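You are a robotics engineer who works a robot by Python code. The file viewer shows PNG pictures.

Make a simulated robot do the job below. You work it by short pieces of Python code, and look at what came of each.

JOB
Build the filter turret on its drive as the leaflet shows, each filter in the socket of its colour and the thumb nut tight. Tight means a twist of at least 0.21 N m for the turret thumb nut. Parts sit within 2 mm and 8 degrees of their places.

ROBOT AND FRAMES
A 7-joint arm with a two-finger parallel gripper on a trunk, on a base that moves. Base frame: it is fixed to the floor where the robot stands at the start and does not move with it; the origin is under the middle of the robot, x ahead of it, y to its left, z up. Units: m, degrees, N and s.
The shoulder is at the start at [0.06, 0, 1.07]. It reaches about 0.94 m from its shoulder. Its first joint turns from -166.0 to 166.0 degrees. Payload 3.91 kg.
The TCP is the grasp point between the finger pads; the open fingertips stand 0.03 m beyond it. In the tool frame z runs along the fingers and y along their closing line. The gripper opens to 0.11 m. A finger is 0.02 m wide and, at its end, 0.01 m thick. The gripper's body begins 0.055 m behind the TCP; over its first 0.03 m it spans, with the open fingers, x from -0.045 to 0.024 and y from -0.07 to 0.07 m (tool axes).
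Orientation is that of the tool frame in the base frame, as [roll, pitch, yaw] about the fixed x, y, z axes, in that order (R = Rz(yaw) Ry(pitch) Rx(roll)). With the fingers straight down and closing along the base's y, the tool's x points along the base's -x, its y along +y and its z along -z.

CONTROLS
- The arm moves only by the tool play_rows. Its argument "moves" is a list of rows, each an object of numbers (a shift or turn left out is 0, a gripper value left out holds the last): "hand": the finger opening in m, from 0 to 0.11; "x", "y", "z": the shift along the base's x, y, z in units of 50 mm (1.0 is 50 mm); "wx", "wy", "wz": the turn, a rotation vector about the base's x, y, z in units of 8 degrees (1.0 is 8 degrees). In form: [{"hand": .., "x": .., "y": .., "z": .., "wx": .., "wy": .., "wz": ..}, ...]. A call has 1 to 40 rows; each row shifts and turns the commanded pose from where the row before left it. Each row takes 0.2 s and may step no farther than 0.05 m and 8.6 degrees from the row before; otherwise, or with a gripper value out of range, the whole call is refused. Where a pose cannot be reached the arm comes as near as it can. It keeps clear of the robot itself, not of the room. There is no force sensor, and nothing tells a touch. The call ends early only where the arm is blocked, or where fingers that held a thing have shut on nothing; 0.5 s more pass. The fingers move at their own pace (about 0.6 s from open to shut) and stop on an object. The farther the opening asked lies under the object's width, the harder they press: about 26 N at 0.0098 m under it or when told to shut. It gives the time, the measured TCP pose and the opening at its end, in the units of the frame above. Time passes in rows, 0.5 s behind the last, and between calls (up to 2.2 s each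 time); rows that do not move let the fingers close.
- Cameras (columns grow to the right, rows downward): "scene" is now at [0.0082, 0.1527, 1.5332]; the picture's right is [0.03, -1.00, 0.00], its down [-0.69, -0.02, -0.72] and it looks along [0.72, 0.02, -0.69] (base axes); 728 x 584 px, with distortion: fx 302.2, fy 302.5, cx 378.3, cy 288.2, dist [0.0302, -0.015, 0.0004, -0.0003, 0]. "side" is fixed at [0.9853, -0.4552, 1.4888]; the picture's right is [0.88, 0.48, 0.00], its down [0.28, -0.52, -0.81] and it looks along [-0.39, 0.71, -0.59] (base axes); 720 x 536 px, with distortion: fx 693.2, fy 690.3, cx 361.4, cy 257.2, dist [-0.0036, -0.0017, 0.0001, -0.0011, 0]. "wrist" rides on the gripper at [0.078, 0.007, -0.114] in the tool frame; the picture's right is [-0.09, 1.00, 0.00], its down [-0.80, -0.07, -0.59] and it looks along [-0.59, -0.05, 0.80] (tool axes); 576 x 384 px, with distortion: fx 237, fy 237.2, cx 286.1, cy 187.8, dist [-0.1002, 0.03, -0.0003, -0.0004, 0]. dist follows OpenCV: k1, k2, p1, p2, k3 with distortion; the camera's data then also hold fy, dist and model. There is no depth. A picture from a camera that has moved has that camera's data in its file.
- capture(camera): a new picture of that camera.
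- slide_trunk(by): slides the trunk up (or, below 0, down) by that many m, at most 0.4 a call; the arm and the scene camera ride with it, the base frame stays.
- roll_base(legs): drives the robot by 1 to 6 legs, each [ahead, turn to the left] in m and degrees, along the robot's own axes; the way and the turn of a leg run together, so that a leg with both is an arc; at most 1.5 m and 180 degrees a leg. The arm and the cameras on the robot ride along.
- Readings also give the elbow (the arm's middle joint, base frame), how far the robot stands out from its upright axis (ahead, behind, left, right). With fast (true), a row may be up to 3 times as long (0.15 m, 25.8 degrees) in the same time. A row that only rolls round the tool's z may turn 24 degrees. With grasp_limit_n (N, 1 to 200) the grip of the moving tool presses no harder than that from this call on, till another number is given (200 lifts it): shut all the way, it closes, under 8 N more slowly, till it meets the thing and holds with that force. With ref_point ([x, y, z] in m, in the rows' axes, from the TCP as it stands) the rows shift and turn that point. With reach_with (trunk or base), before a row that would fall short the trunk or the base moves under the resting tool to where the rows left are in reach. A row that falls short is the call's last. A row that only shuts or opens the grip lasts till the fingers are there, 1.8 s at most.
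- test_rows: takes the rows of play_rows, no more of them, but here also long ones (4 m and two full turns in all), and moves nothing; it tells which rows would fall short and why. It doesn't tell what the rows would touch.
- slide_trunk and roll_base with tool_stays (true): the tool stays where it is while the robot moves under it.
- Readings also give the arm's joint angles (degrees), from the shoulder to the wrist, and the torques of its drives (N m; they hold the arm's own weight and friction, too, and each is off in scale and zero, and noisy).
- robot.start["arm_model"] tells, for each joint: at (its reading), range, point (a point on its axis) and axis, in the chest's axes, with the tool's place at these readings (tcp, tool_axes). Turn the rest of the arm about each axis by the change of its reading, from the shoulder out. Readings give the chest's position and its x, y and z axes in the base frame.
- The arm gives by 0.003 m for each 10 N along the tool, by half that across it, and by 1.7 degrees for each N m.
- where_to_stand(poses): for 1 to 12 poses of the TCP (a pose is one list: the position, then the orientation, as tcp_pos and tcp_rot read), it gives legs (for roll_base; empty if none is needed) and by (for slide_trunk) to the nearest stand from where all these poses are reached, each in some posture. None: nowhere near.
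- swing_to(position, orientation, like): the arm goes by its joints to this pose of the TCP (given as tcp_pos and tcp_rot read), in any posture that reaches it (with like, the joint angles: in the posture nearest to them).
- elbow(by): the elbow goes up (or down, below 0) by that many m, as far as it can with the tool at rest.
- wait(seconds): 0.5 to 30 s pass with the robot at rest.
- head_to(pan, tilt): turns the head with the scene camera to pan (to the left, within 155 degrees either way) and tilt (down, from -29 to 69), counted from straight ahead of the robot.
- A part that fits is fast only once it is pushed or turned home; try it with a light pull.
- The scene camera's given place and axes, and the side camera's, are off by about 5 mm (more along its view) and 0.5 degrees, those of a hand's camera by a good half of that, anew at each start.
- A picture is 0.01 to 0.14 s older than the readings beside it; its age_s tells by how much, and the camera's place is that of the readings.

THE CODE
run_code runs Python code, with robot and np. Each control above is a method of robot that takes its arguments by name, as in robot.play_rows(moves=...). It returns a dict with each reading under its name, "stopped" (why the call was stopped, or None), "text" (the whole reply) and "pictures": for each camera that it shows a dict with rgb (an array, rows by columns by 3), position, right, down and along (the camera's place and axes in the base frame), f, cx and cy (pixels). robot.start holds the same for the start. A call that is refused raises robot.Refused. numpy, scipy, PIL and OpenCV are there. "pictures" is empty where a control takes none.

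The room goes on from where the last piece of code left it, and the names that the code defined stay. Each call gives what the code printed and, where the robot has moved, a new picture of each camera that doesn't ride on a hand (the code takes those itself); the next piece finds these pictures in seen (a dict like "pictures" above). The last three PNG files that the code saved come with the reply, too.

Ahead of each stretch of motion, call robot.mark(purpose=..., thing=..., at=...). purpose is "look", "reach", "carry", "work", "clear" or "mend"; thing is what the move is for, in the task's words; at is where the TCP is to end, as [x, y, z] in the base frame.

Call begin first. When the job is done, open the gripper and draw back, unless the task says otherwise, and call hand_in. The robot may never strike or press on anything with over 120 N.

Request:
begin()

```text
The code runs in /workdir/runs/start0.
time_s: 0.0
tcp_pos: [0.4426, -0.0685, 1.1071]
tcp_rot: [180.0, 0.1, 179.9]
opening: 0.11
joint angles: [7.2, 3.9, -3.2, 114.8, 0.2, 61.3, -10.5]
joint torques: [-1.42, -10.0, 0.25, -7.87, -0.1, 0.11, 0.01]
elbow: [0.124, -0.0111, 1.4476]
trunk travel left (down, up): [-0.515, 0.095]
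robot x, y, heading: [0.0013, -0.0007, -0.0]
stands out: [0.491, 0.25, 0.258, 0.258]
chest position: [0.0001, 0.0008, 1.0696]
chest axes: [[1.0, 0.0, 0.0], [0.0, 1.0, -0.0001], [0.0, 0.0001, 1.0]]
head pan, tilt: [1.8, 44.0]
at 0 s; pictures: scene, side
```

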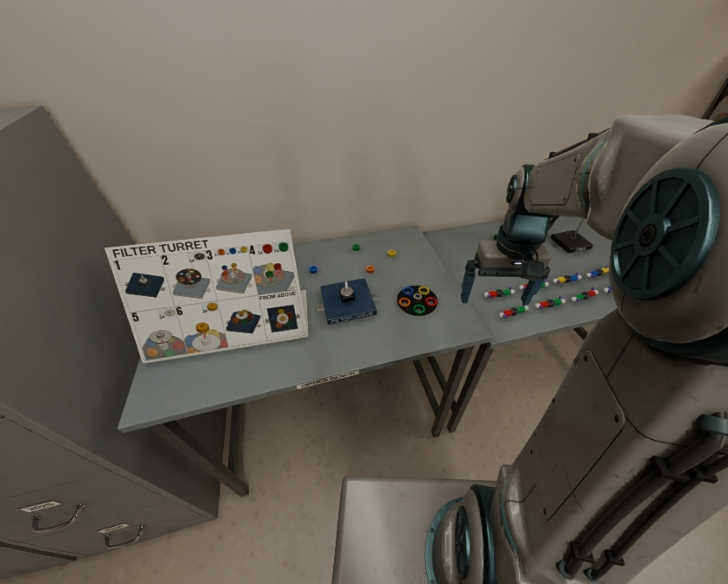

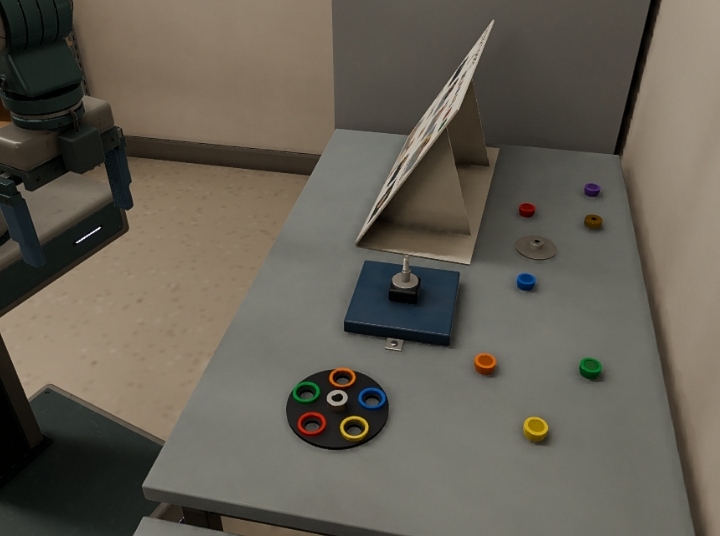

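```python
from PIL import Image
import cv2, os
print(robot.start.keys())
print(robot.start['text'])
print(robot.start['arm_model'])
P0=robot.start['pictures']
for k,v in P0.items():
    print(k,{a:b for a,b in v.items() if a!='rgb'})
def crop(p,box,s,name):
    im=Image.fromarray(p['rgb'] if isinstance(p,dict) else p).crop(box)
    im=im.resize((int(im.width*s),int(im.height*s)),Image.BICUBIC); im.save(name)
crop(P0['scene'],(95,220,320,370),6,'a.png')
crop(P0['side'],(270,160,630,470),4,'b.png')
w=robot.capture(camera='wrist'); print(w['text'])
crop(w['pictures']['wrist'],(0,0,576,384),2,'c.png')
print(os.listdir('.'))
```

```text
dict_keys(['stopped', 'text', 'time_s', 'tcp_pos', 'tcp_rot', 'opening', 'joint angles', 'joint torques', 'elbow', 'trunk travel left (down, up)', 'robot x, y, heading', 'stands out', 'chest position', 'chest axes', 'head pan, tilt', 'pictures', 'arm_model'])
time_s: 0.0
tcp_pos: [0.4426, -0.0685, 1.1071]
tcp_rot: [180.0, 0.1, 179.9]
opening: 0.11
joint angles: [7.2, 3.9, -3.2, 114.8, 0.2, 61.3, -10.5]
joint torques: [-1.42, -10.0, 0.25, -7.87, -0.1, 0.11, 0.01]
elbow: [0.124, -0.0111, 1.4476]
trunk travel left (down, up): [-0.515, 0.095]
robot x, y, heading: [0.0013, -0.0007, -0.0]
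stands out: [0.491, 0.25, 0.258, 0.258]
chest position: [0.0001, 0.0008, 1.0696]
chest axes: [[1.0, 0.0, 0.0], [0.0, 1.0, -0.0001], [0.0, 0.0001, 1.0]]
head pan, tilt: [1.8, 44.0]
{'at': [7.25, 3.9, -3.16, 114.83, 0.24, 61.27, -10.51], 'range': [[-164.0, 164.0], [-84.0, 118.0], [-147.0, 147.0], [2.0, 147.0], [-164.0, 164.0], [-115.0, 115.0], [-172.0, 172.0]], 'point': [[0.06, -0.0001, -0.1599], [0.06, -0.0001, 0.0001], [0.0677, -0.001, 0.1138], [0.1227, -0.0102, 0.3766], [0.2372, -0.0312, 0.3559], [0.4424, -0.0693, 0.2415], [0.4424, -0.0693, 0.1715]], 'axis': [[0.0, 0.0001, -1.0], [0.1261, 0.992, 0.0001], [0.0675, -0.0086, 0.9977], [0.1805, 0.9836, -0.0037], [0.8622, -0.16, -0.4807], [0.1825, 0.9832, 0.0], [-0.0001, 0.0, -1.0]], 'slides': [False, False, False, False, False, False, False], 'tcp': [0.4424, -0.0693, 0.0365], 'tool_axes': [[-1.0, 0.0001, 0.0001], [0.0001, 1.0, 0.0], [-0.0001, 0.0, -1.0]]}
scene {'position': array([0.0082, 0.1527, 1.5332]), 'right': array([ 3.060e-02, -9.995e-01,  1.000e-04]), 'down': array([-0.6942, -0.0213, -0.7194]), 'along': array([ 0.7191,  0.022 , -0.6946]), 'f': 302.2, 'cx': 378.3, 'cy': 288.2, 'fy': 302.5, 'dist': array([ 0.0302, -0.015 ,  0.0004, -0.0003,  0.    ]), 'model': 'radial', 'age_s': 0.036}
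wrist {'position': array([ 0.3626, -0.0621,  1.2191]), 'right': array([ 8.830e-02,  9.961e-01, -3.000e-04]), 'down': array([ 0.8009, -0.0708,  0.5945]), 'along': array([ 0.5922, -0.0527, -0.8041]), 'f': 237.0, 'cx': 286.1, 'cy': 187.8, 'fy': 237.2, 'dist': array([-0.1002,  0.03  , -0.0003, -0.0004,  0.    ]), 'model': 'radial', 'age_s': 0.043}
side {'position': array([ 0.9853, -0.4552,  1.4888]), 'right': array([0.8765, 0.4814, 0.    ]), 'down': array([ 0.2847, -0.5183, -0.8065]), 'along': array([-0.3882,  0.7069, -0.5913]), 'f': 693.2, 'cx': 361.4, 'cy': 257.2, 'fy': 690.3, 'dist': array([-0.0036, -0.0017,  0.0001, -0.0011,  0.    ]), 'model': 'radial', 'age_s': 0.019}
taken
['now.json', '.link', '.new', 'a.png', '.mark', 'c.png', '.shown', 'printed.txt', 'pics', 'b.png']
at 0 s; pictures: a.png, b.png, c.png
```

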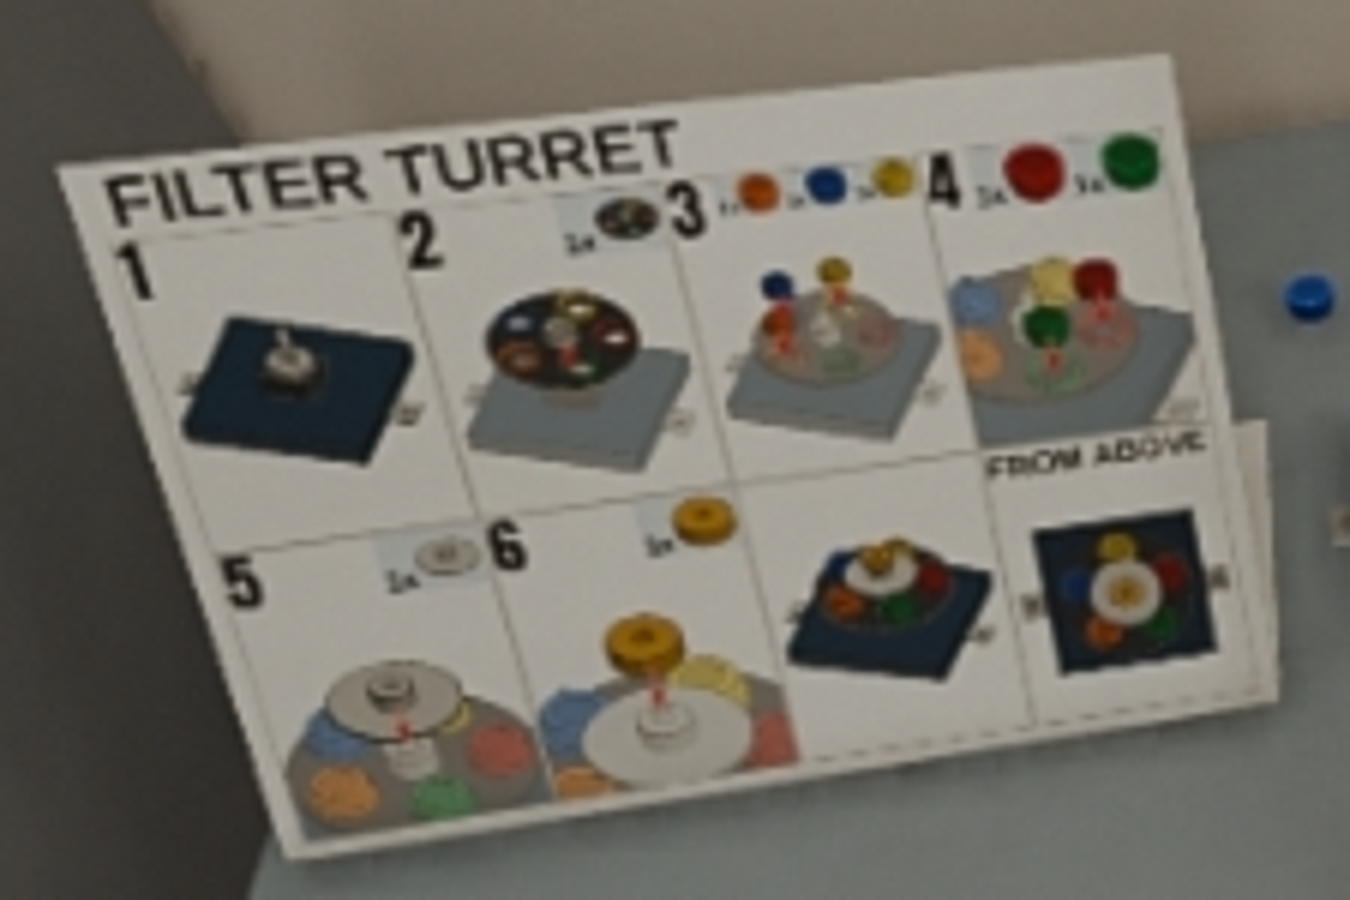

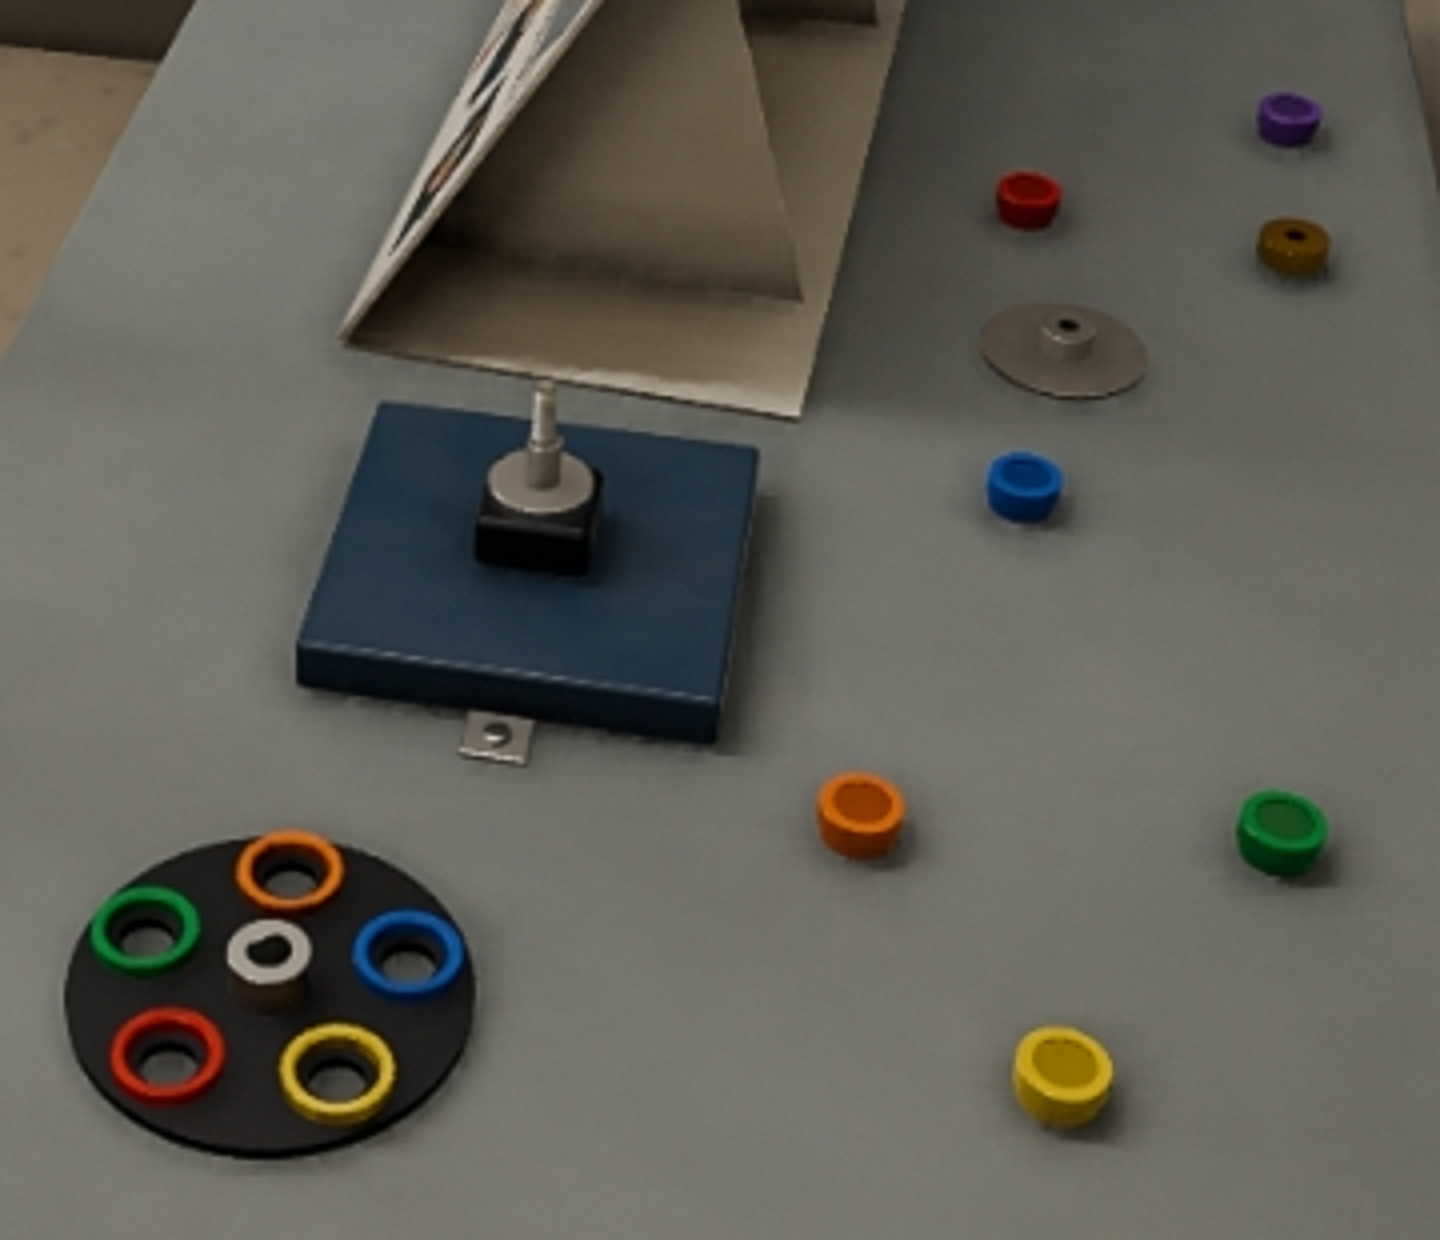

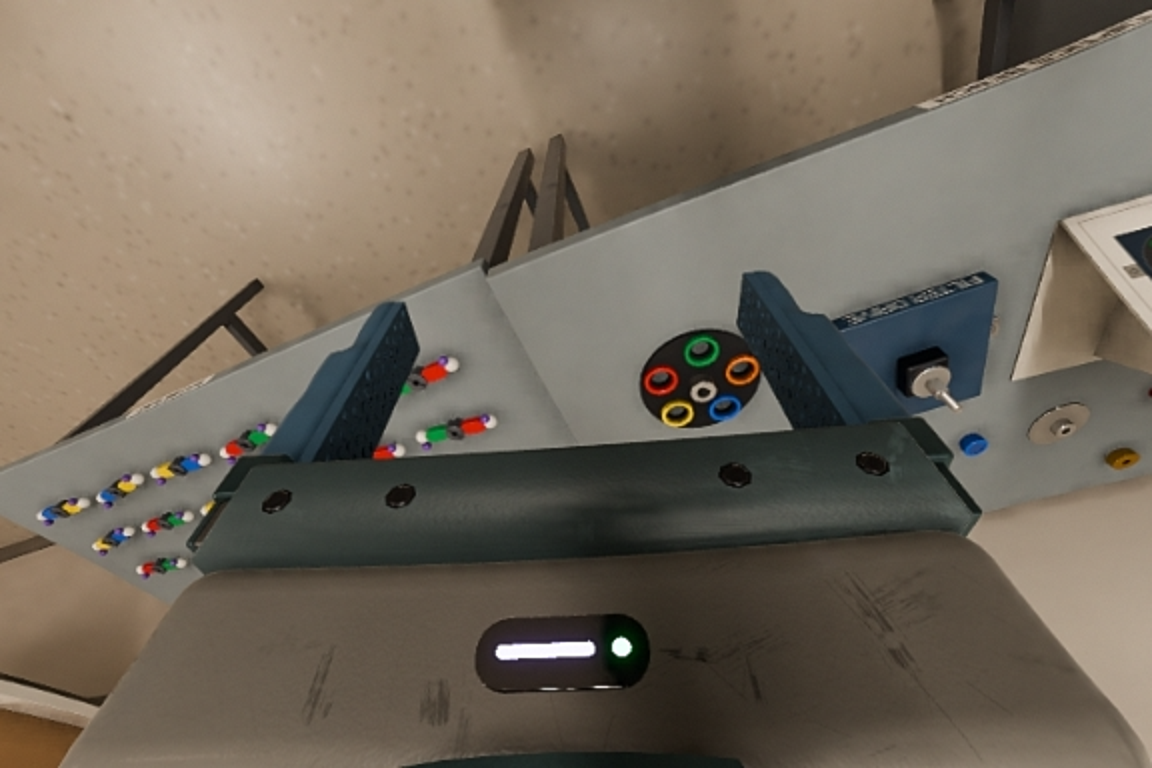

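```python
from scipy.spatial.transform import Rotation as Rot
from scipy.optimize import least_squares
np.set_printoptions(precision=4,suppress=True,linewidth=160)
def K(p): return np.array([[p['f'],0,p['cx']],[0,p['fy'],p['cy']],[0,0,1.]])
def Rc(p):
    M=np.stack([p['right'],p['down'],p['along']],1); u,s,vt=np.linalg.svd(M); return u@vt
def ray(p,uv):
    uv=np.array(uv,float).reshape(-1,1,2)
    n=cv2.undistortPointsIter(uv,K(p),np.array(p['dist'],float),None,None,(3,50,1e-9)).reshape(-1,2)
    d=np.c_[n,np.ones(len(n))]@Rc(p).T
    d/=np.linalg.norm(d,axis=1)[:,None]
    return d if len(d)>1 else d[0]
def proj(p,X):
    X=np.array(X,float).reshape(-1,3)
    c=(X-p['position'])@Rc(p)
    uv,_=cv2.projectPoints(c,np.zeros(3),np.zeros(3),K(p),np.array(p['dist'],float))
    uv=uv.reshape(-1,2); return uv if len(uv)>1 else uv[0]
def onz(p,uv,z):
    d=np.atleast_2d(ray(p,uv)); X=p['position']+d*((z-p['position'][2])/d[:,2])[:,None]
    return X if len(X)>1 else X[0]
def tri(obs):
    A=np.zeros((3,3));b=np.zeros(3)
    for p,uv in obs:
        d=ray(p,uv);M=np.eye(3)-np.outer(d,d);A+=M;b+=M@p['position']
    X=np.linalg.solve(A,b)
    return X,[np.round(proj(p,X)-uv,1) for p,uv in obs]
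S,D,W=P0['scene'],P0['side'],P0['wrist']
print('hub',tri([(S,(417.5,296)),(D,(337,397.5)),(W,(351.5,195.5))]))
print('shaft',tri([(S,(346,282.5)),(D,(406,255.5)),(W,(477,203))]))
print('blue',tri([(S,(313,268.5)),(D,(525.5,278)),(W,(487,222))]))
print('orange',tri([(S,(370.5,267.5)),(D,(485,360))]))
print('green',tri([(S,(356,246.5)),(D,(590,364.5))]))
print('yellow',tri([(S,(392,252)),(D,(535.5,425))]))
print('ret',tri([(D,(536.5,241)),(W,(533,214.5))]))
print('nut',tri([(D,(593.5,218.5)),(W,(563,229.5))]))
crop(D,(280,360,400,455),10,'a.png')
crop(D,(375,245,435,310),16,'b.png')
crop(W,(310,130,510,230),7,'c.png')
```

```text
hub (array([0.6778, 0.0461, 0.8448]), [array([0.9, 2.5]), array([ 1.5, -1.3]), array([0.8, 3.1])])
shaft (array([0.6619, 0.2664, 0.9126]), [array([0.9, 2.4]), array([0.8, 0.7]), array([3. , 3.5])])
blue (array([0.805 , 0.402 , 0.8359]), [array([1.3, 3.5]), array([ 1.9, -0.7]), array([2.6, 3.8])])
orange (array([0.8161, 0.2001, 0.8459]), [array([1.3, 1.4]), array([ 3.8, -3.6])])
green (array([0.939 , 0.2614, 0.8439]), [array([1.2, 1.5]), array([ 3.9, -4.1])])
yellow (array([0.9074, 0.1249, 0.8465]), [array([1.2, 1.3]), array([ 3.9, -3.7])])
ret (array([0.786 , 0.5108, 0.829 ]), [array([-0.3,  1.1]), array([1. , 0.4])])
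nut (array([0.8523, 0.6266, 0.8278]), [array([-0.3,  1.3]), array([1.3, 0.5])])
at 0 s; pictures: a.png, b.png, c.png
```

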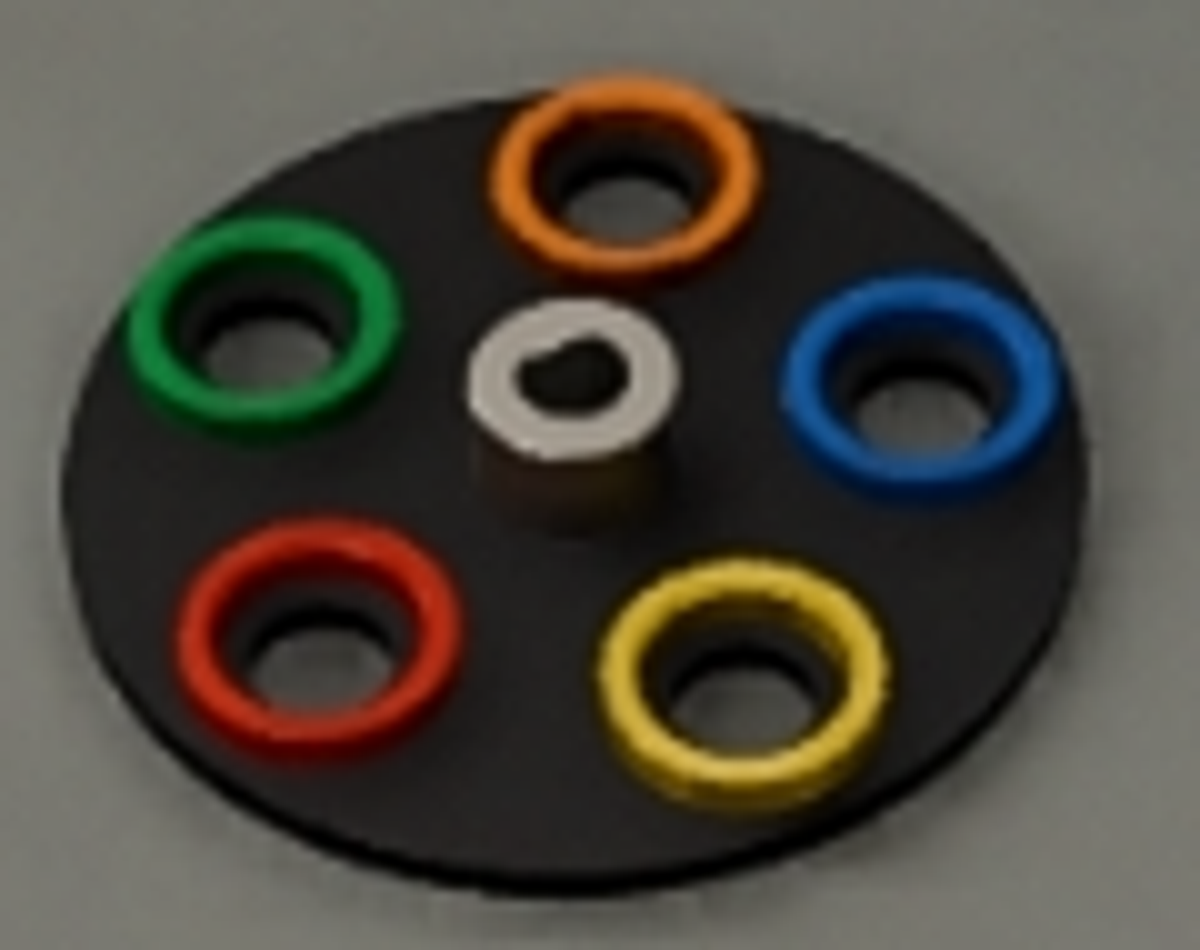

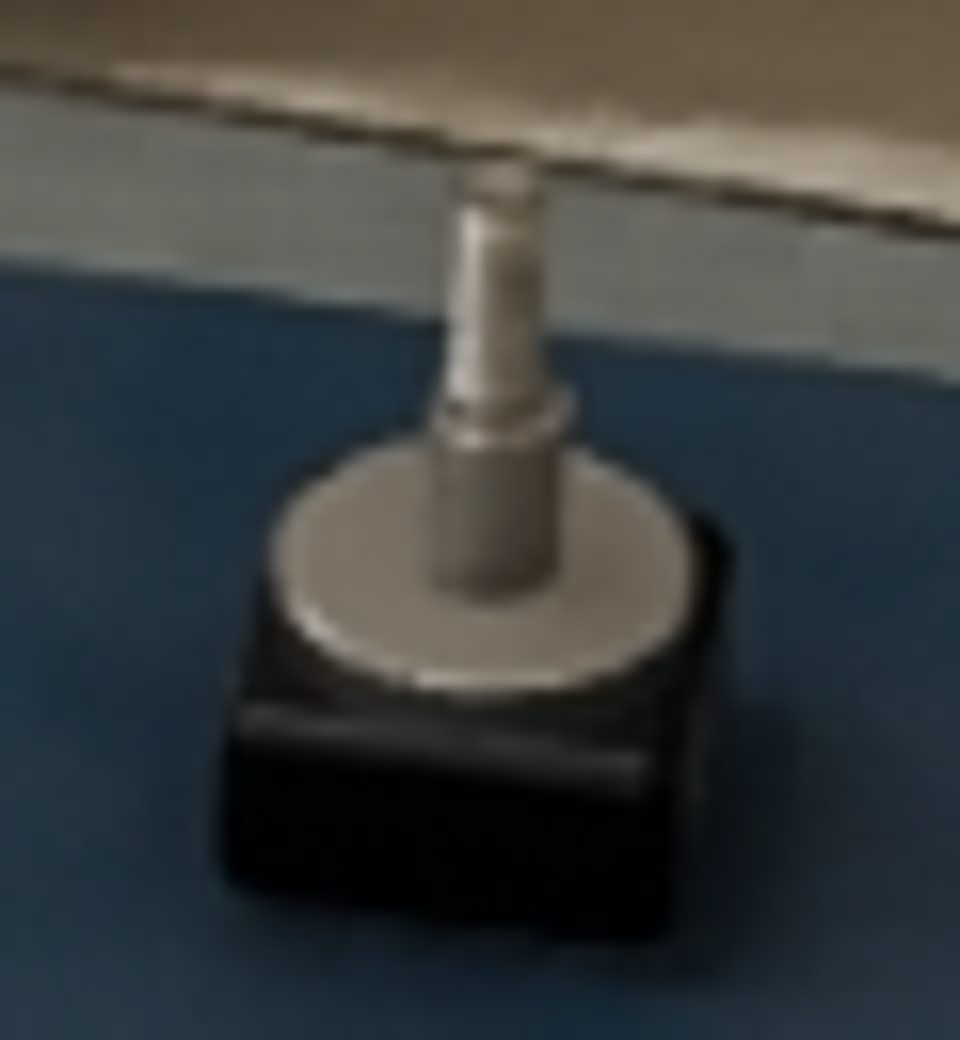

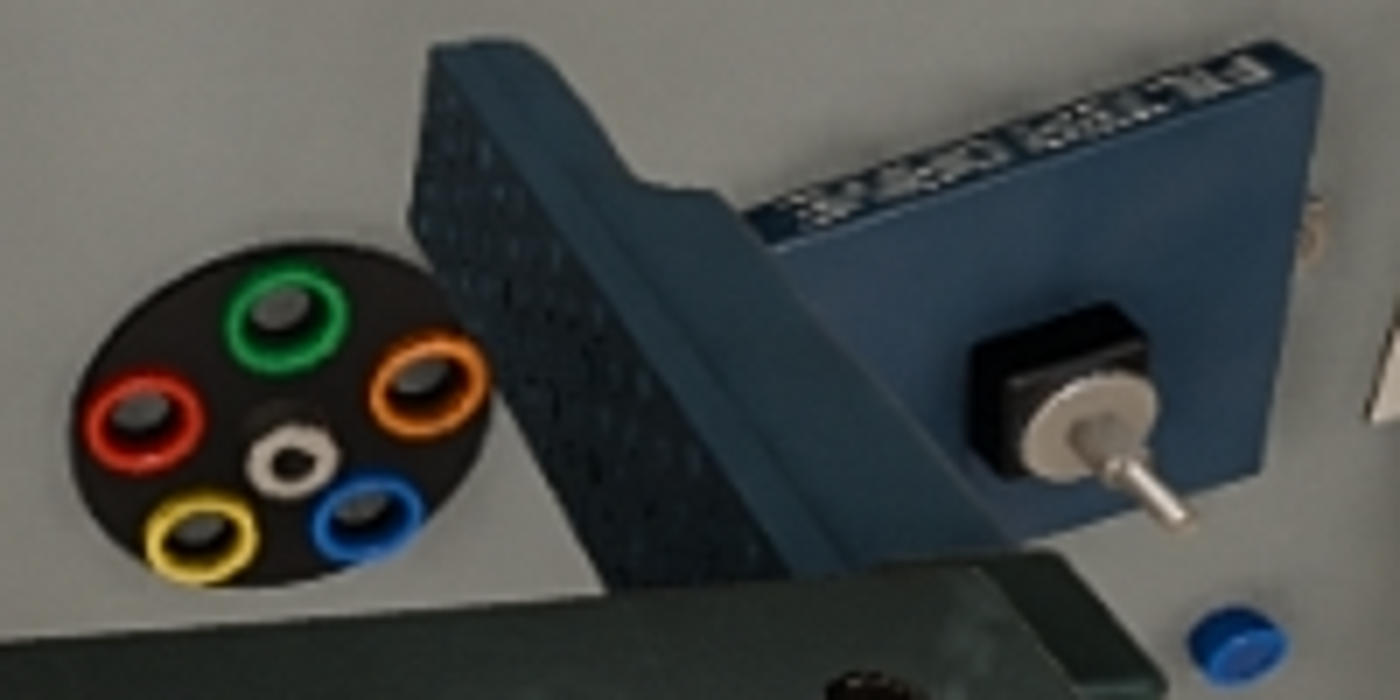

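```python
def cropg(p,box,s,name,pts=None,step=10,lines=None):
    a=p['rgb'] if isinstance(p,dict) else p
    x0,y0,x1,y1=[int(round(b)) for b in box]
    im=Image.fromarray(a).crop((x0,y0,x1,y1)); im=np.array(im.resize((int(im.width*s),int(im.height*s)),Image.BICUBIC))
    f=lambda u,v:(int(round((u-x0+.5)*s-.5)),int(round((v-y0+.5)*s-.5)))
    if step:
        for u in range((x0//step+1)*step,x1,step):
            X=f(u,0)[0]; cv2.line(im,(X,0),(X,8),(255,255,0),1); cv2.putText(im,str(u),(X-12,20),0,.4,(255,255,0),1)
        for v in range((y0//step+1)*step,y1,step):
            Y=f(0,v)[1]; cv2.line(im,(0,Y),(8,Y),(255,255,0),1); cv2.putText(im,str(v),(10,Y+4),0,.4,(255,255,0),1)
    if pts is not None:
        for u,v in np.array(pts).reshape(-1,2): cv2.circle(im,f(u,v),1,(255,0,255),-1)
    if name: Image.fromarray(im).save(name)
    return im
cropg(S,(90,210,520,450),3.5,'a.png',step=20)
cropg(D,(0,0,720,536),2,'b.png',step=20)
cropg(W,(220,0,576,260),4,'c.png',step=20)
```

```text
at 0 s; pictures: a.png, b.png, c.png
```

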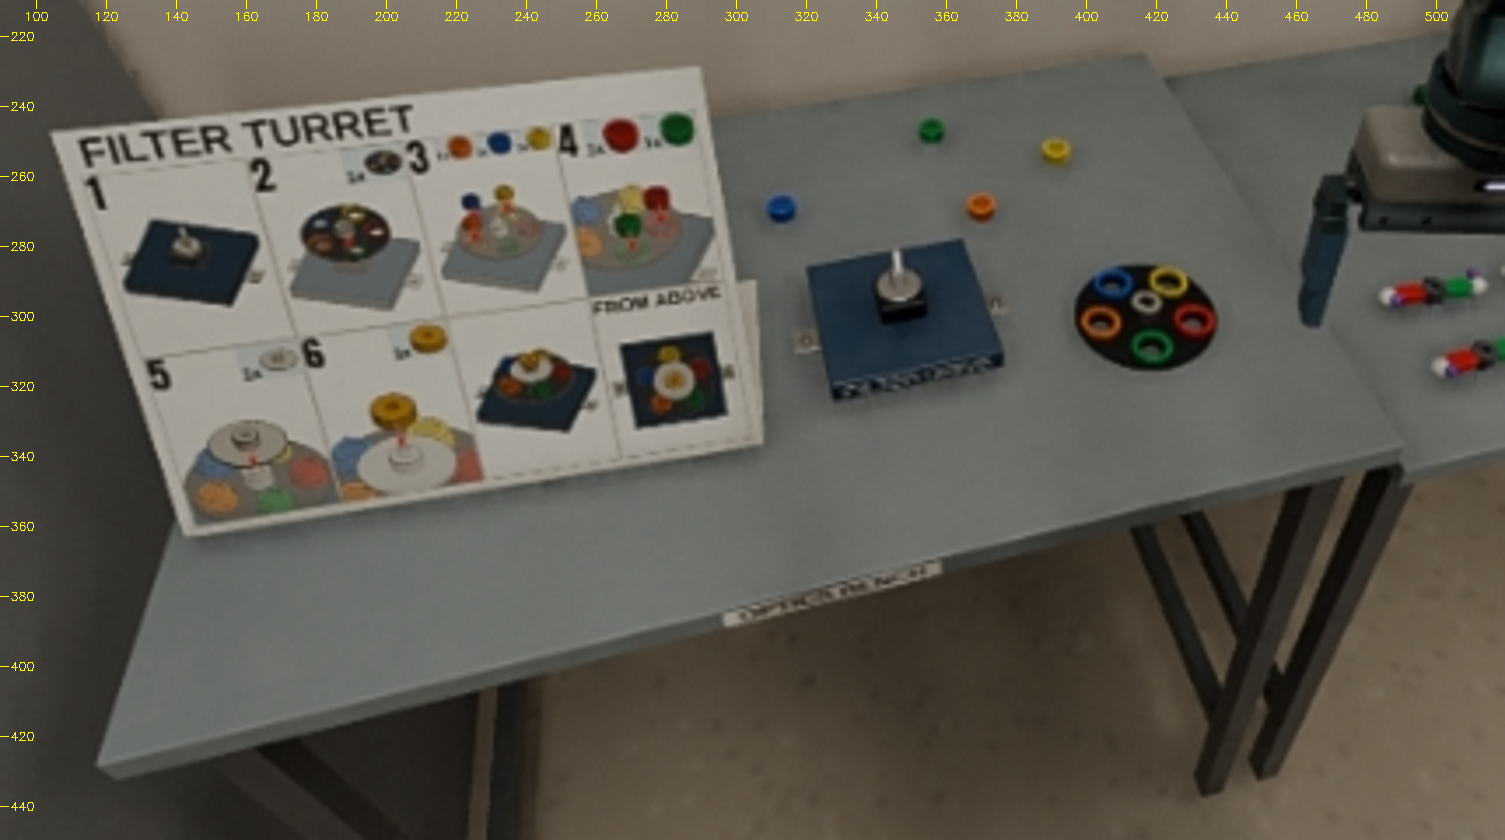

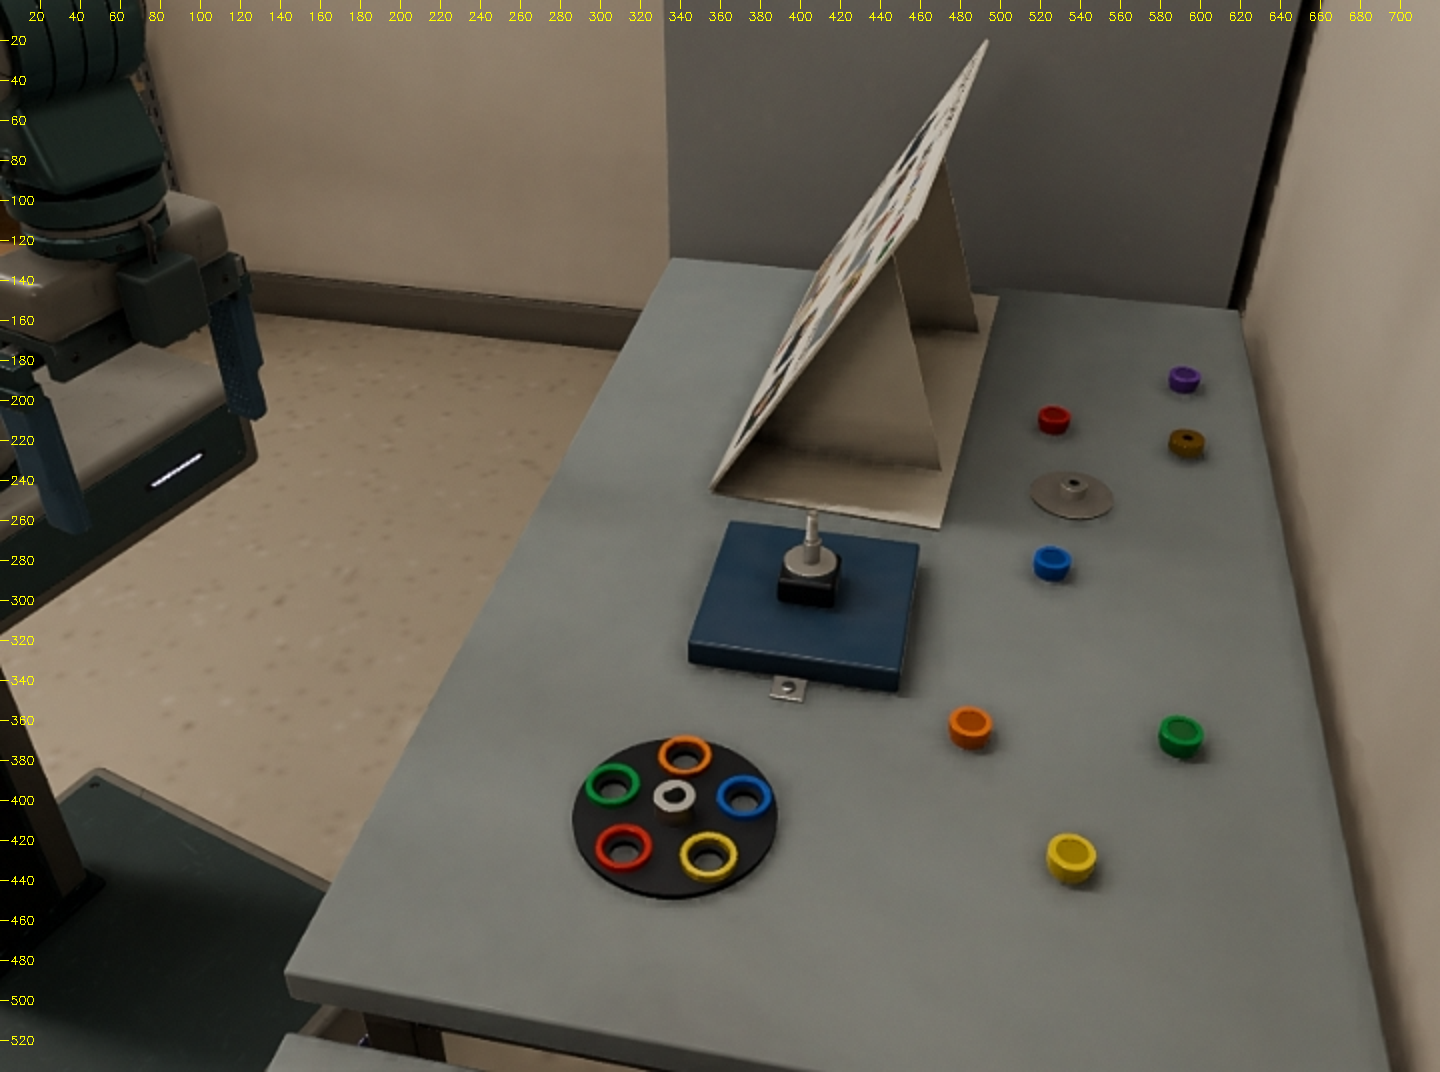

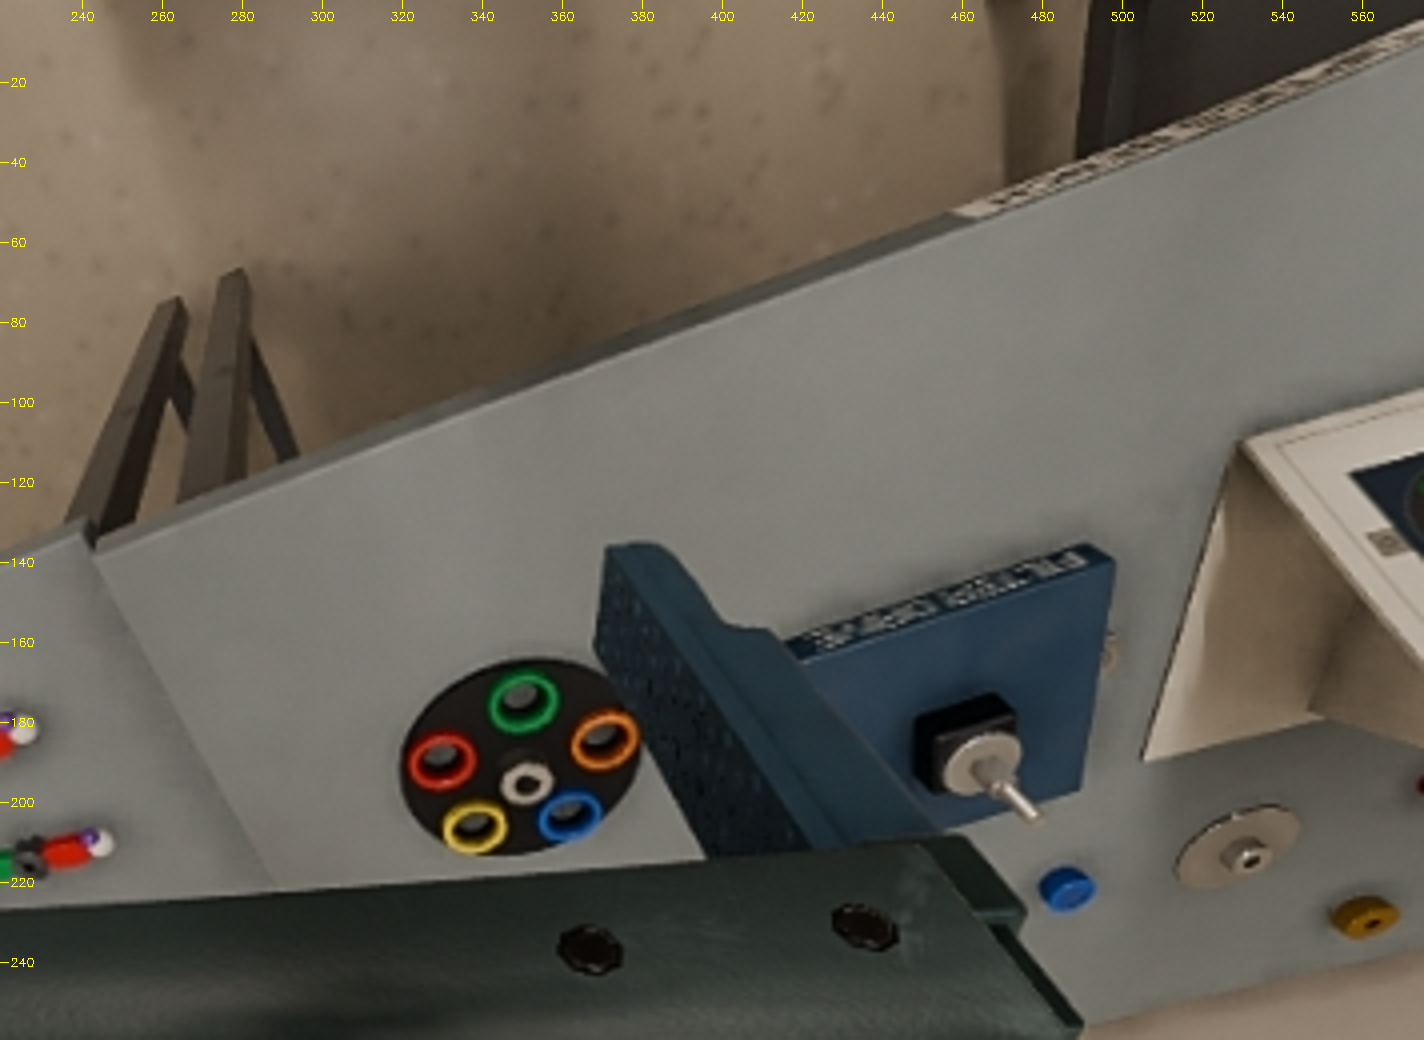

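```python
sc=lambda x,y:(90+(x+.5)/3.5-.5,210+(y+.5)/3.5-.5)
sd=lambda x,y:((x+.5)/2-.5,(y+.5)/2-.5)
wr=lambda x,y:(220+(x+.5)/4-.5,(y+.5)/4-.5)
ob={
'tFR':dict(S=sc(1402,446),D=sd(286,970),W=wr(96,553)),
'tFL':dict(S=sc(97,765),D=sd(673,258)),
'lBR':dict(S=sc(762,443),D=sd(711,490),W=wr(1240,441)),
'lbackR':dict(S=sc(756,280),D=sd(940,528),W=wr(1144,760)),
'lTR':dict(S=sc(700,67),D=sd(917,217)),
'lTL':dict(S=sc(51,132),D=sd(987,40)),
'bFL':dict(S=sc(830,383),D=sd(730,522),W=wr(1114,559)),
'bBL':dict(S=sc(807,268),D=sd(919,544),W=wr(1080,790)),
'bBR':dict(S=sc(963,239),D=sd(899,670)),
'bFR':dict(S=sc(1003,349),D=sd(689,642)),
'shaft':dict(S=sc(897,252),D=sd(812,512),W=wr(1035,815)),
'flange':dict(S=sc(897,285),D=sd(810,560),W=wr(983,763)),
'hub':dict(S=sc(1146,301),D=sd(674.5,795.5),W=wr(527,783)),
'sg':dict(S=sc(1152,346),D=sd(612.5,783),W=wr(523,702)),
'so':dict(S=sc(1100,321),D=sd(685,754),W=wr(606,740)),
'sb':dict(S=sc(1112,281),D=sd(744,795),W=wr(570,816)),
'sy':dict(S=sc(1168,280),D=sd(709,854),W=wr(475,828)),
'sr':dict(S=sc(1195,320),D=sd(623.5,845.5),W=wr(443,761)),
'blue':dict(S=sc(781,205),D=sd(1052,557),W=wr(1070,892)),
'orange':dict(S=sc(981,203),D=sd(970.5,720)),
'green':dict(S=sc(931,128),D=sd(1181,730)),
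'yellow':dict(S=sc(1056,147),D=sd(1072,851)),
'ret':dict(D=sd(1074,483),W=wr(1251,859)),
'nut':dict(D=sd(1187,438),W=wr(1373,923)),
}
def adj(p,x):
    q=dict(p);R=Rot.from_rotvec(x[3:]).as_matrix()@Rc(p)
    q['position']=p['position']+x[:3];q['right'],q['down'],q['along']=R.T;return q
C0=dict(S=S,D=D,W=W); names=list(ob)
X0=np.array([tri([(C0[c],uv) for c,uv in ob[n].items()])[0] for n in names])
def res(x):
    C={c:adj(C0[c],x[6*i:6*i+6]) for i,c in enumerate('SDW')};X=dict(zip(names,x[18:].reshape(-1,3)))
    r=[(proj(C[c],X[n])-uv)/.5 for n in names for c,uv in ob[n].items()]
    for i,s in enumerate([1,1,.55]): r+=[x[6*i:6*i+3]/(.004*s),x[6*i+3:6*i+6]/np.radians(.4*s)]
    for g in [['tFR','tFL','lbackR'],['bFL','bBL','bBR','bFR'],['sg','so','sb','sy','sr'],['blue','orange','green','yellow'],['lTR','lTL']]:
        z=np.array([X[n][2] for n in g]); r.append((z-z.mean())/.0005)
    r.append((X['shaft']-X['flange'])[:2]/.0005)
    return np.concatenate(r)
o=least_squares(res,np.r_[np.zeros(18),X0.ravel()],x_scale=.01)
print(o.cost,o.x[:18].reshape(3,6)*[1e3,1e3,1e3,57.3,57.3,57.3])
X=dict(zip(names,o.x[18:].reshape(-1,3)))
for n in names: print(n,X[n])
S1,D1,W1=[adj(C0[c],o.x[6*i:6*i+6]) for i,c in enumerate('SDW')]
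e=X['tFL']-X['tFR'];print('table yaw',np.degrees(np.arctan2(e[1],e[0]))-90)
for a,b in [('bFL','bFR'),('bBL','bBR'),('lTL','lTR')]:
    e=X[a]-X[b];print(a,b,np.linalg.norm(e),np.degrees(np.arctan2(e[1],e[0]))-90)
for a,b in [('bBL','bFL'),('bBR','bFR'),('sy','hub')]:
    e=X[a]-X[b];print(a,b,np.linalg.norm(e),np.degrees(np.arctan2(e[1],e[0])))
zt=X['tFR'][2]
print('red',onz(D1,sd(1054,414),X['blue'][2]),'purple',onz(D1,sd(1184,375),X['blue'][2]))
print('tBL',onz(D1,sd(1238,310),zt),'tBR',onz(S1,sc(1146,54),zt),'lbackL',onz(D1,sd(998,297),zt))
print('leg R',onz(S1,sc(1212,795),0),'legL', onz(S1,(243,494),0),onz(S1,(235,468),0))
print('base corner',onz(S1,(344,478),.25),onz(S1,(344,478),.3), tri([(S1,(344,478)),(D1,sd(100,770))]))
```

```text
21.1268850862704 [[ 1.3405  2.4269 -4.0691 -0.3908  0.8094 -0.0987]
 [ 2.1856 -1.9409 -3.6676  0.1698  0.2407  0.0691]
 [-1.0666 -0.147   2.3404  0.1209 -0.0164  0.088 ]]
tFR [ 0.5383 -0.1555  0.8186]
tFL [0.2607 0.7431 0.8187]
lBR [0.5201 0.3671 0.8225]
lbackR [0.7066 0.4125 0.8192]
lTR [0.6679 0.4016 1.0845]
lTL [0.5698 0.8126 1.0843]
bFL [0.5667 0.3157 0.84  ]
bBL [0.7078 0.3599 0.8399]
bBR [0.7511 0.2185 0.8401]
bFR [0.6105 0.1746 0.8402]
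shaft [0.6582 0.2676 0.9103]
flange [0.6584 0.2677 0.8685]
hub [0.6741 0.0467 0.8394]
sg [0.6297 0.0438 0.8301]
so [0.6571 0.0884 0.83  ]
sb [0.7076 0.0753 0.83  ]
sy [0.7115 0.0233 0.83  ]
sr [0.6629 0.0041 0.83  ]
blue [0.8009 0.4018 0.8324]
orange [0.8095 0.2038 0.8327]
green [0.9345 0.2624 0.8324]
yellow [0.9026 0.1279 0.8326]
ret [0.7849 0.5109 0.8303]
nut [0.8505 0.624  0.832 ]
table yaw 17.169401823605327
bFL bFR 0.14773737521472516 17.270253961286343
bBL bBR 0.14787347713897717 17.028363835626905
lTL lTR 0.4226258463348566 13.425844621579301
bBL bFL 0.147854212282965 17.386426450687754
bBR bFR 0.1472297209576334 17.33446226723378
sy hub 0.04506954819706831 -31.99901856998924
red [0.737  0.6055 0.8324] purple [0.8217 0.7305 0.8324]
tBL [0.8342 0.9159 0.8186] tBR [1.108  0.0186 0.8186] lbackL [0.6075 0.8251 0.8186]
leg R [ 0.5507 -0.1152  0.    ] legL [0.2991 0.7241 0.    ] [0.394  0.7933 0.    ]
base corner [0.3094 0.2809 0.25  ] [0.2976 0.2759 0.3   ] (array([0.1704, 0.1235, 0.644 ]), [array([46.9, 24.2]), array([ 66.1, -42.5])])
at 0 s; pictures: none, as the robot has not moved
```

```python
cropg((np.clip((D['rgb']/255.)**.6,0,1)*255).astype(np.uint8),(0,0,240,536),2.5,'a.png',step=20)
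cropg((np.clip((S['rgb']/255.)**.7,0,1)*255).astype(np.uint8),(100,100,728,584),2.2,'b.png',step=20)
for uv in [(110,180),(115,190),(122,200)]:
    print(uv,tri([(S1,(344,478)),(D1,uv)]))
for z in [0,.1,.2,.25,.3,.35,.4]:
    print(z,onz(D1,(50,385),z),onz(D1,(42,438),z),onz(D1,(0,470),z),onz(D1,(165,443),z))
```

```text
(110, 180) (array([0.1504, 0.2131, 0.9239]), [array([0.8, 0.7]), array([ 1. , -0.5])])
(115, 190) (array([0.1546, 0.2148, 0.9053]), [array([0.9, 0.8]), array([ 1.1, -0.5])])
(122, 200) (array([0.1601, 0.2178, 0.8854]), [array([0.3, 0.2]), array([ 0.4, -0.2])])
0 [-0.4901  0.3418  0.    ] [-0.3537  0.1956 -0.    ] [-0.3647  0.0719  0.    ] [-0.0528  0.3416  0.    ]
0.1 [-0.3906  0.288   0.1   ] [-0.2634  0.1517  0.1   ] [-0.2737  0.0363  0.1   ] [0.0172 0.2879 0.1   ]
0.2 [-0.2911  0.2342  0.2   ] [-0.1731  0.1077  0.2   ] [-0.1826  0.0007  0.2   ] [0.0873 0.2341 0.2   ]
0.25 [-0.2413  0.2073  0.25  ] [-0.1279  0.0857  0.25  ] [-0.1371 -0.0172  0.25  ] [0.1223 0.2072 0.25  ]
0.3 [-0.1916  0.1804  0.3   ] [-0.0828  0.0638  0.3   ] [-0.0916 -0.035   0.3   ] [0.1573 0.1803 0.3   ]
0.35 [-0.1419  0.1535  0.35  ] [-0.0376  0.0418  0.35  ] [-0.046  -0.0528  0.35  ] [0.1923 0.1534 0.35  ]
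0.4 [-0.0921  0.1266  0.4   ] [0.0076 0.0198 0.4   ] [-0.0005 -0.0706  0.4   ] [0.2274 0.1265 0.4   ]
at 0 s; pictures: a.png, b.png
```

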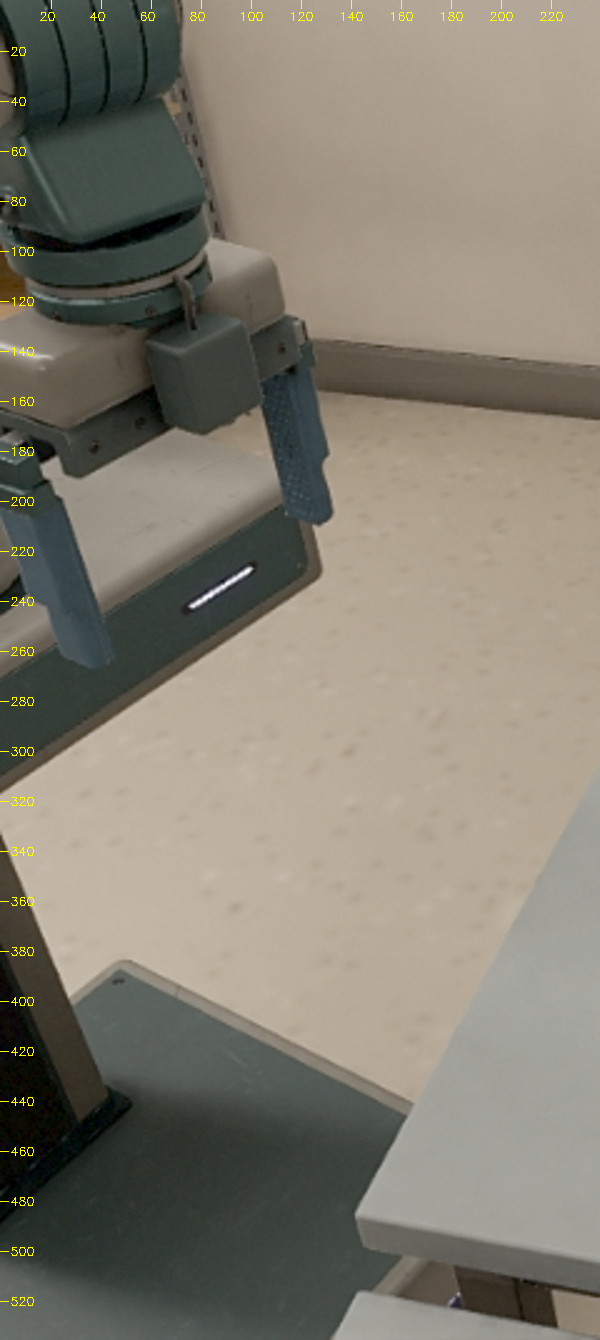

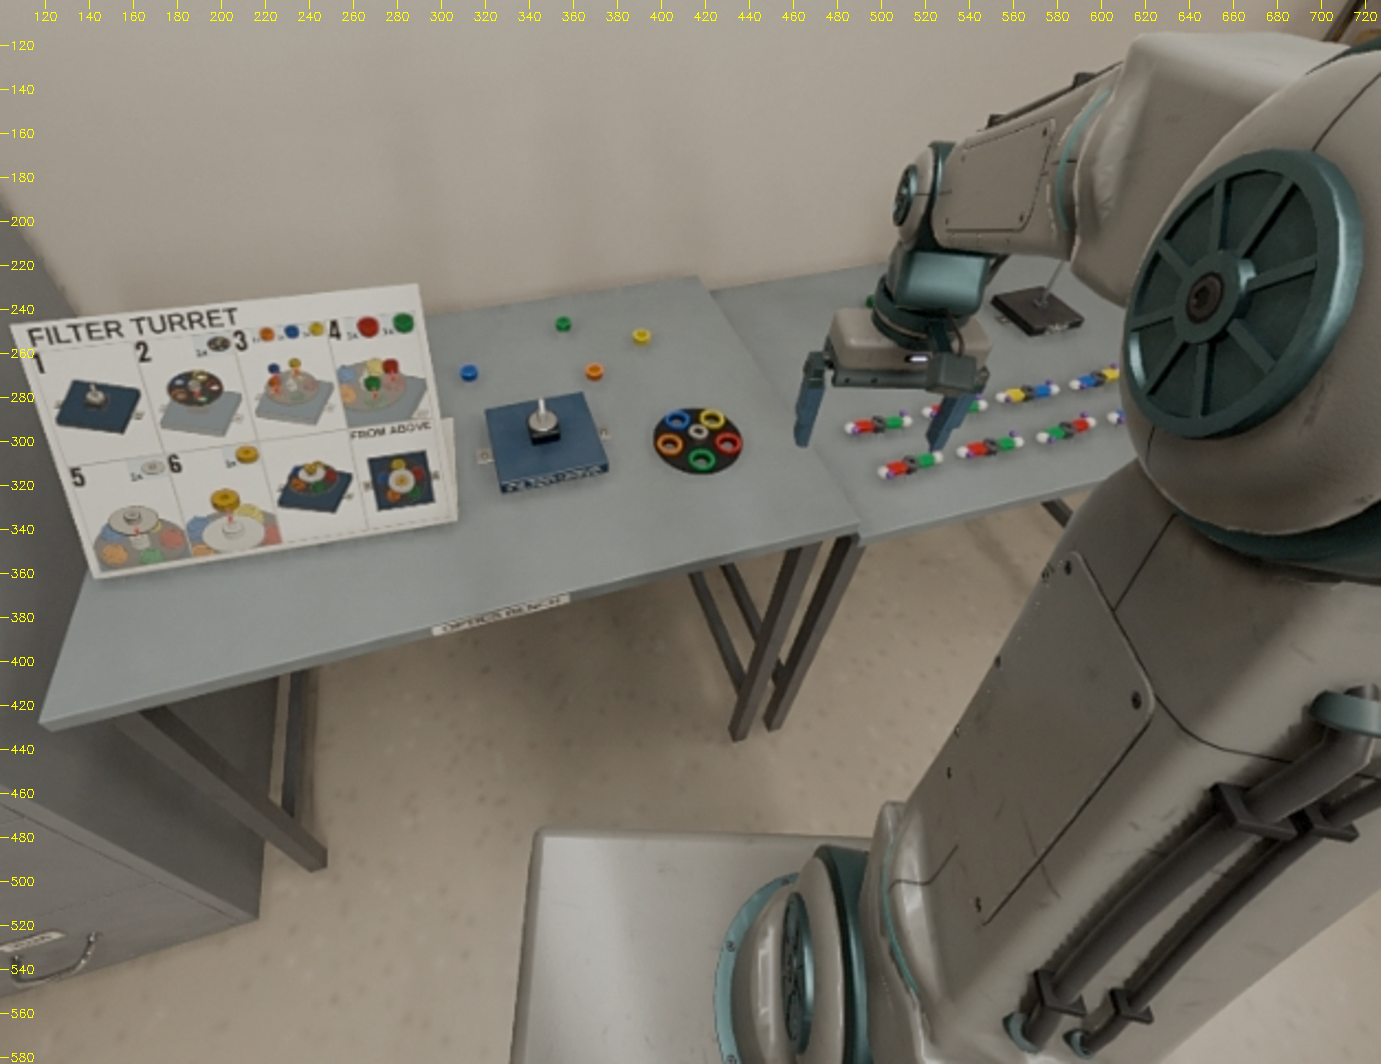

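```python
TH=np.radians(17.2); U=np.array([np.cos(TH),np.sin(TH),0]); V=np.array([-np.sin(TH),np.cos(TH),0]); Z=np.array([0,0,1.])
O=np.array([0.6583,0.2677,0])
def tb(u,v,z): return O+u*U+v*V+z*Z
def uvz(P): P=np.array(P)-O; return np.stack([P@U,P@V,P@Z],-1)
goal=tb(-0.40,0.11,0)
def drive(legs):
    p=np.array([0.0013,-0.0007]);h=0
    for s,t in legs:
        t=np.radians(t); c=s*(np.sinc(t/2/np.pi)); p=p+c*np.array([np.cos(h+t/2),np.sin(h+t/2)]);h+=t
    return p,np.degrees(h)
mk=lambda x:[[0.05,x[0]],[x[1],0],[0.06,17.2-x[0]]]
o=least_squares(lambda x:drive(mk(x))[0]-goal[:2],[50,.25]); legs=np.round(mk(o.x),3).tolist();print(goal,legs)
robot.mark(purpose='reach',thing='turret disc (stand at the bench)',at=[float(a) for a in tb(0.043,0.04,1.197)])
r=robot.slide_trunk(by=0.09);print(r['text'])
r=robot.roll_base(legs=legs);print(r['text']); print(r['pictures'].keys())
w=robot.capture(camera='wrist');print(w.keys())
LOG=[dict(tag='start',r=robot.start,W=W,S=S,D=D),dict(tag='stand',r=r,W=w['pictures']['wrist'])]
cropg(LOG[-1]['W'],(0,0,576,384),2.5,'a.png',step=20)
```

```text
[0.2437 0.2545 0.    ] [[0.05, 52.941], [0.25, 0.0], [0.06, -35.741]]
time_s: 1.6
tcp_pos: [0.4436, -0.0686, 1.1954]
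tcp_rot: [180.0, 0.1, 179.9]
opening: 0.11
joint angles: [6.4, 4.0, -4.0, 114.9, 0.3, 61.2, -10.6]
joint torques: [-0.58, -9.98, 0.35, -7.92, -0.1, 0.18, 0.01]
elbow: [0.1226, -0.0093, 1.5393]
trunk travel left (down, up): [-0.605, 0.005]
robot x, y, heading: [0.0013, -0.0007, -0.0]
stands out: [0.491, 0.25, 0.258, 0.258]
chest position: [-0.0002, 0.0003, 1.1602]
chest axes: [[1.0, 0.0, 0.0], [0.0, 1.0, -0.0001], [0.0, 0.0001, 1.0]]
head pan, tilt: [1.8, 44.0]
time_s: 7.5
tcp_pos: [0.6876, 0.3096, 1.197]
tcp_rot: [-180.0, -0.1, -163.3]
opening: 0.11
joint angles: [6.5, 3.9, -4.0, 114.8, 0.3, 61.4, -10.6]
joint torques: [-1.19, -9.7, 0.17, -7.94, -0.18, 0.06, 0.08]
elbow: [0.364, 0.2737, 1.5357]
trunk travel left (down, up): [-0.605, 0.005]
robot x, y, heading: [0.2434, 0.2478, 16.6]
stands out: [0.491, 0.257, 0.258, 0.258]
chest position: [0.2442, 0.2497, 1.1596]
chest axes: [[0.958, 0.2869, 0.0002], [-0.2869, 0.958, -0.0002], [-0.0002, 0.0001, 1.0]]
head pan, tilt: [1.8, 44.0]
dict_keys([])
dict_keys(['stopped', 'text', 'taken', 'pictures'])
at 8 s; pictures: scene, side, a.png
```

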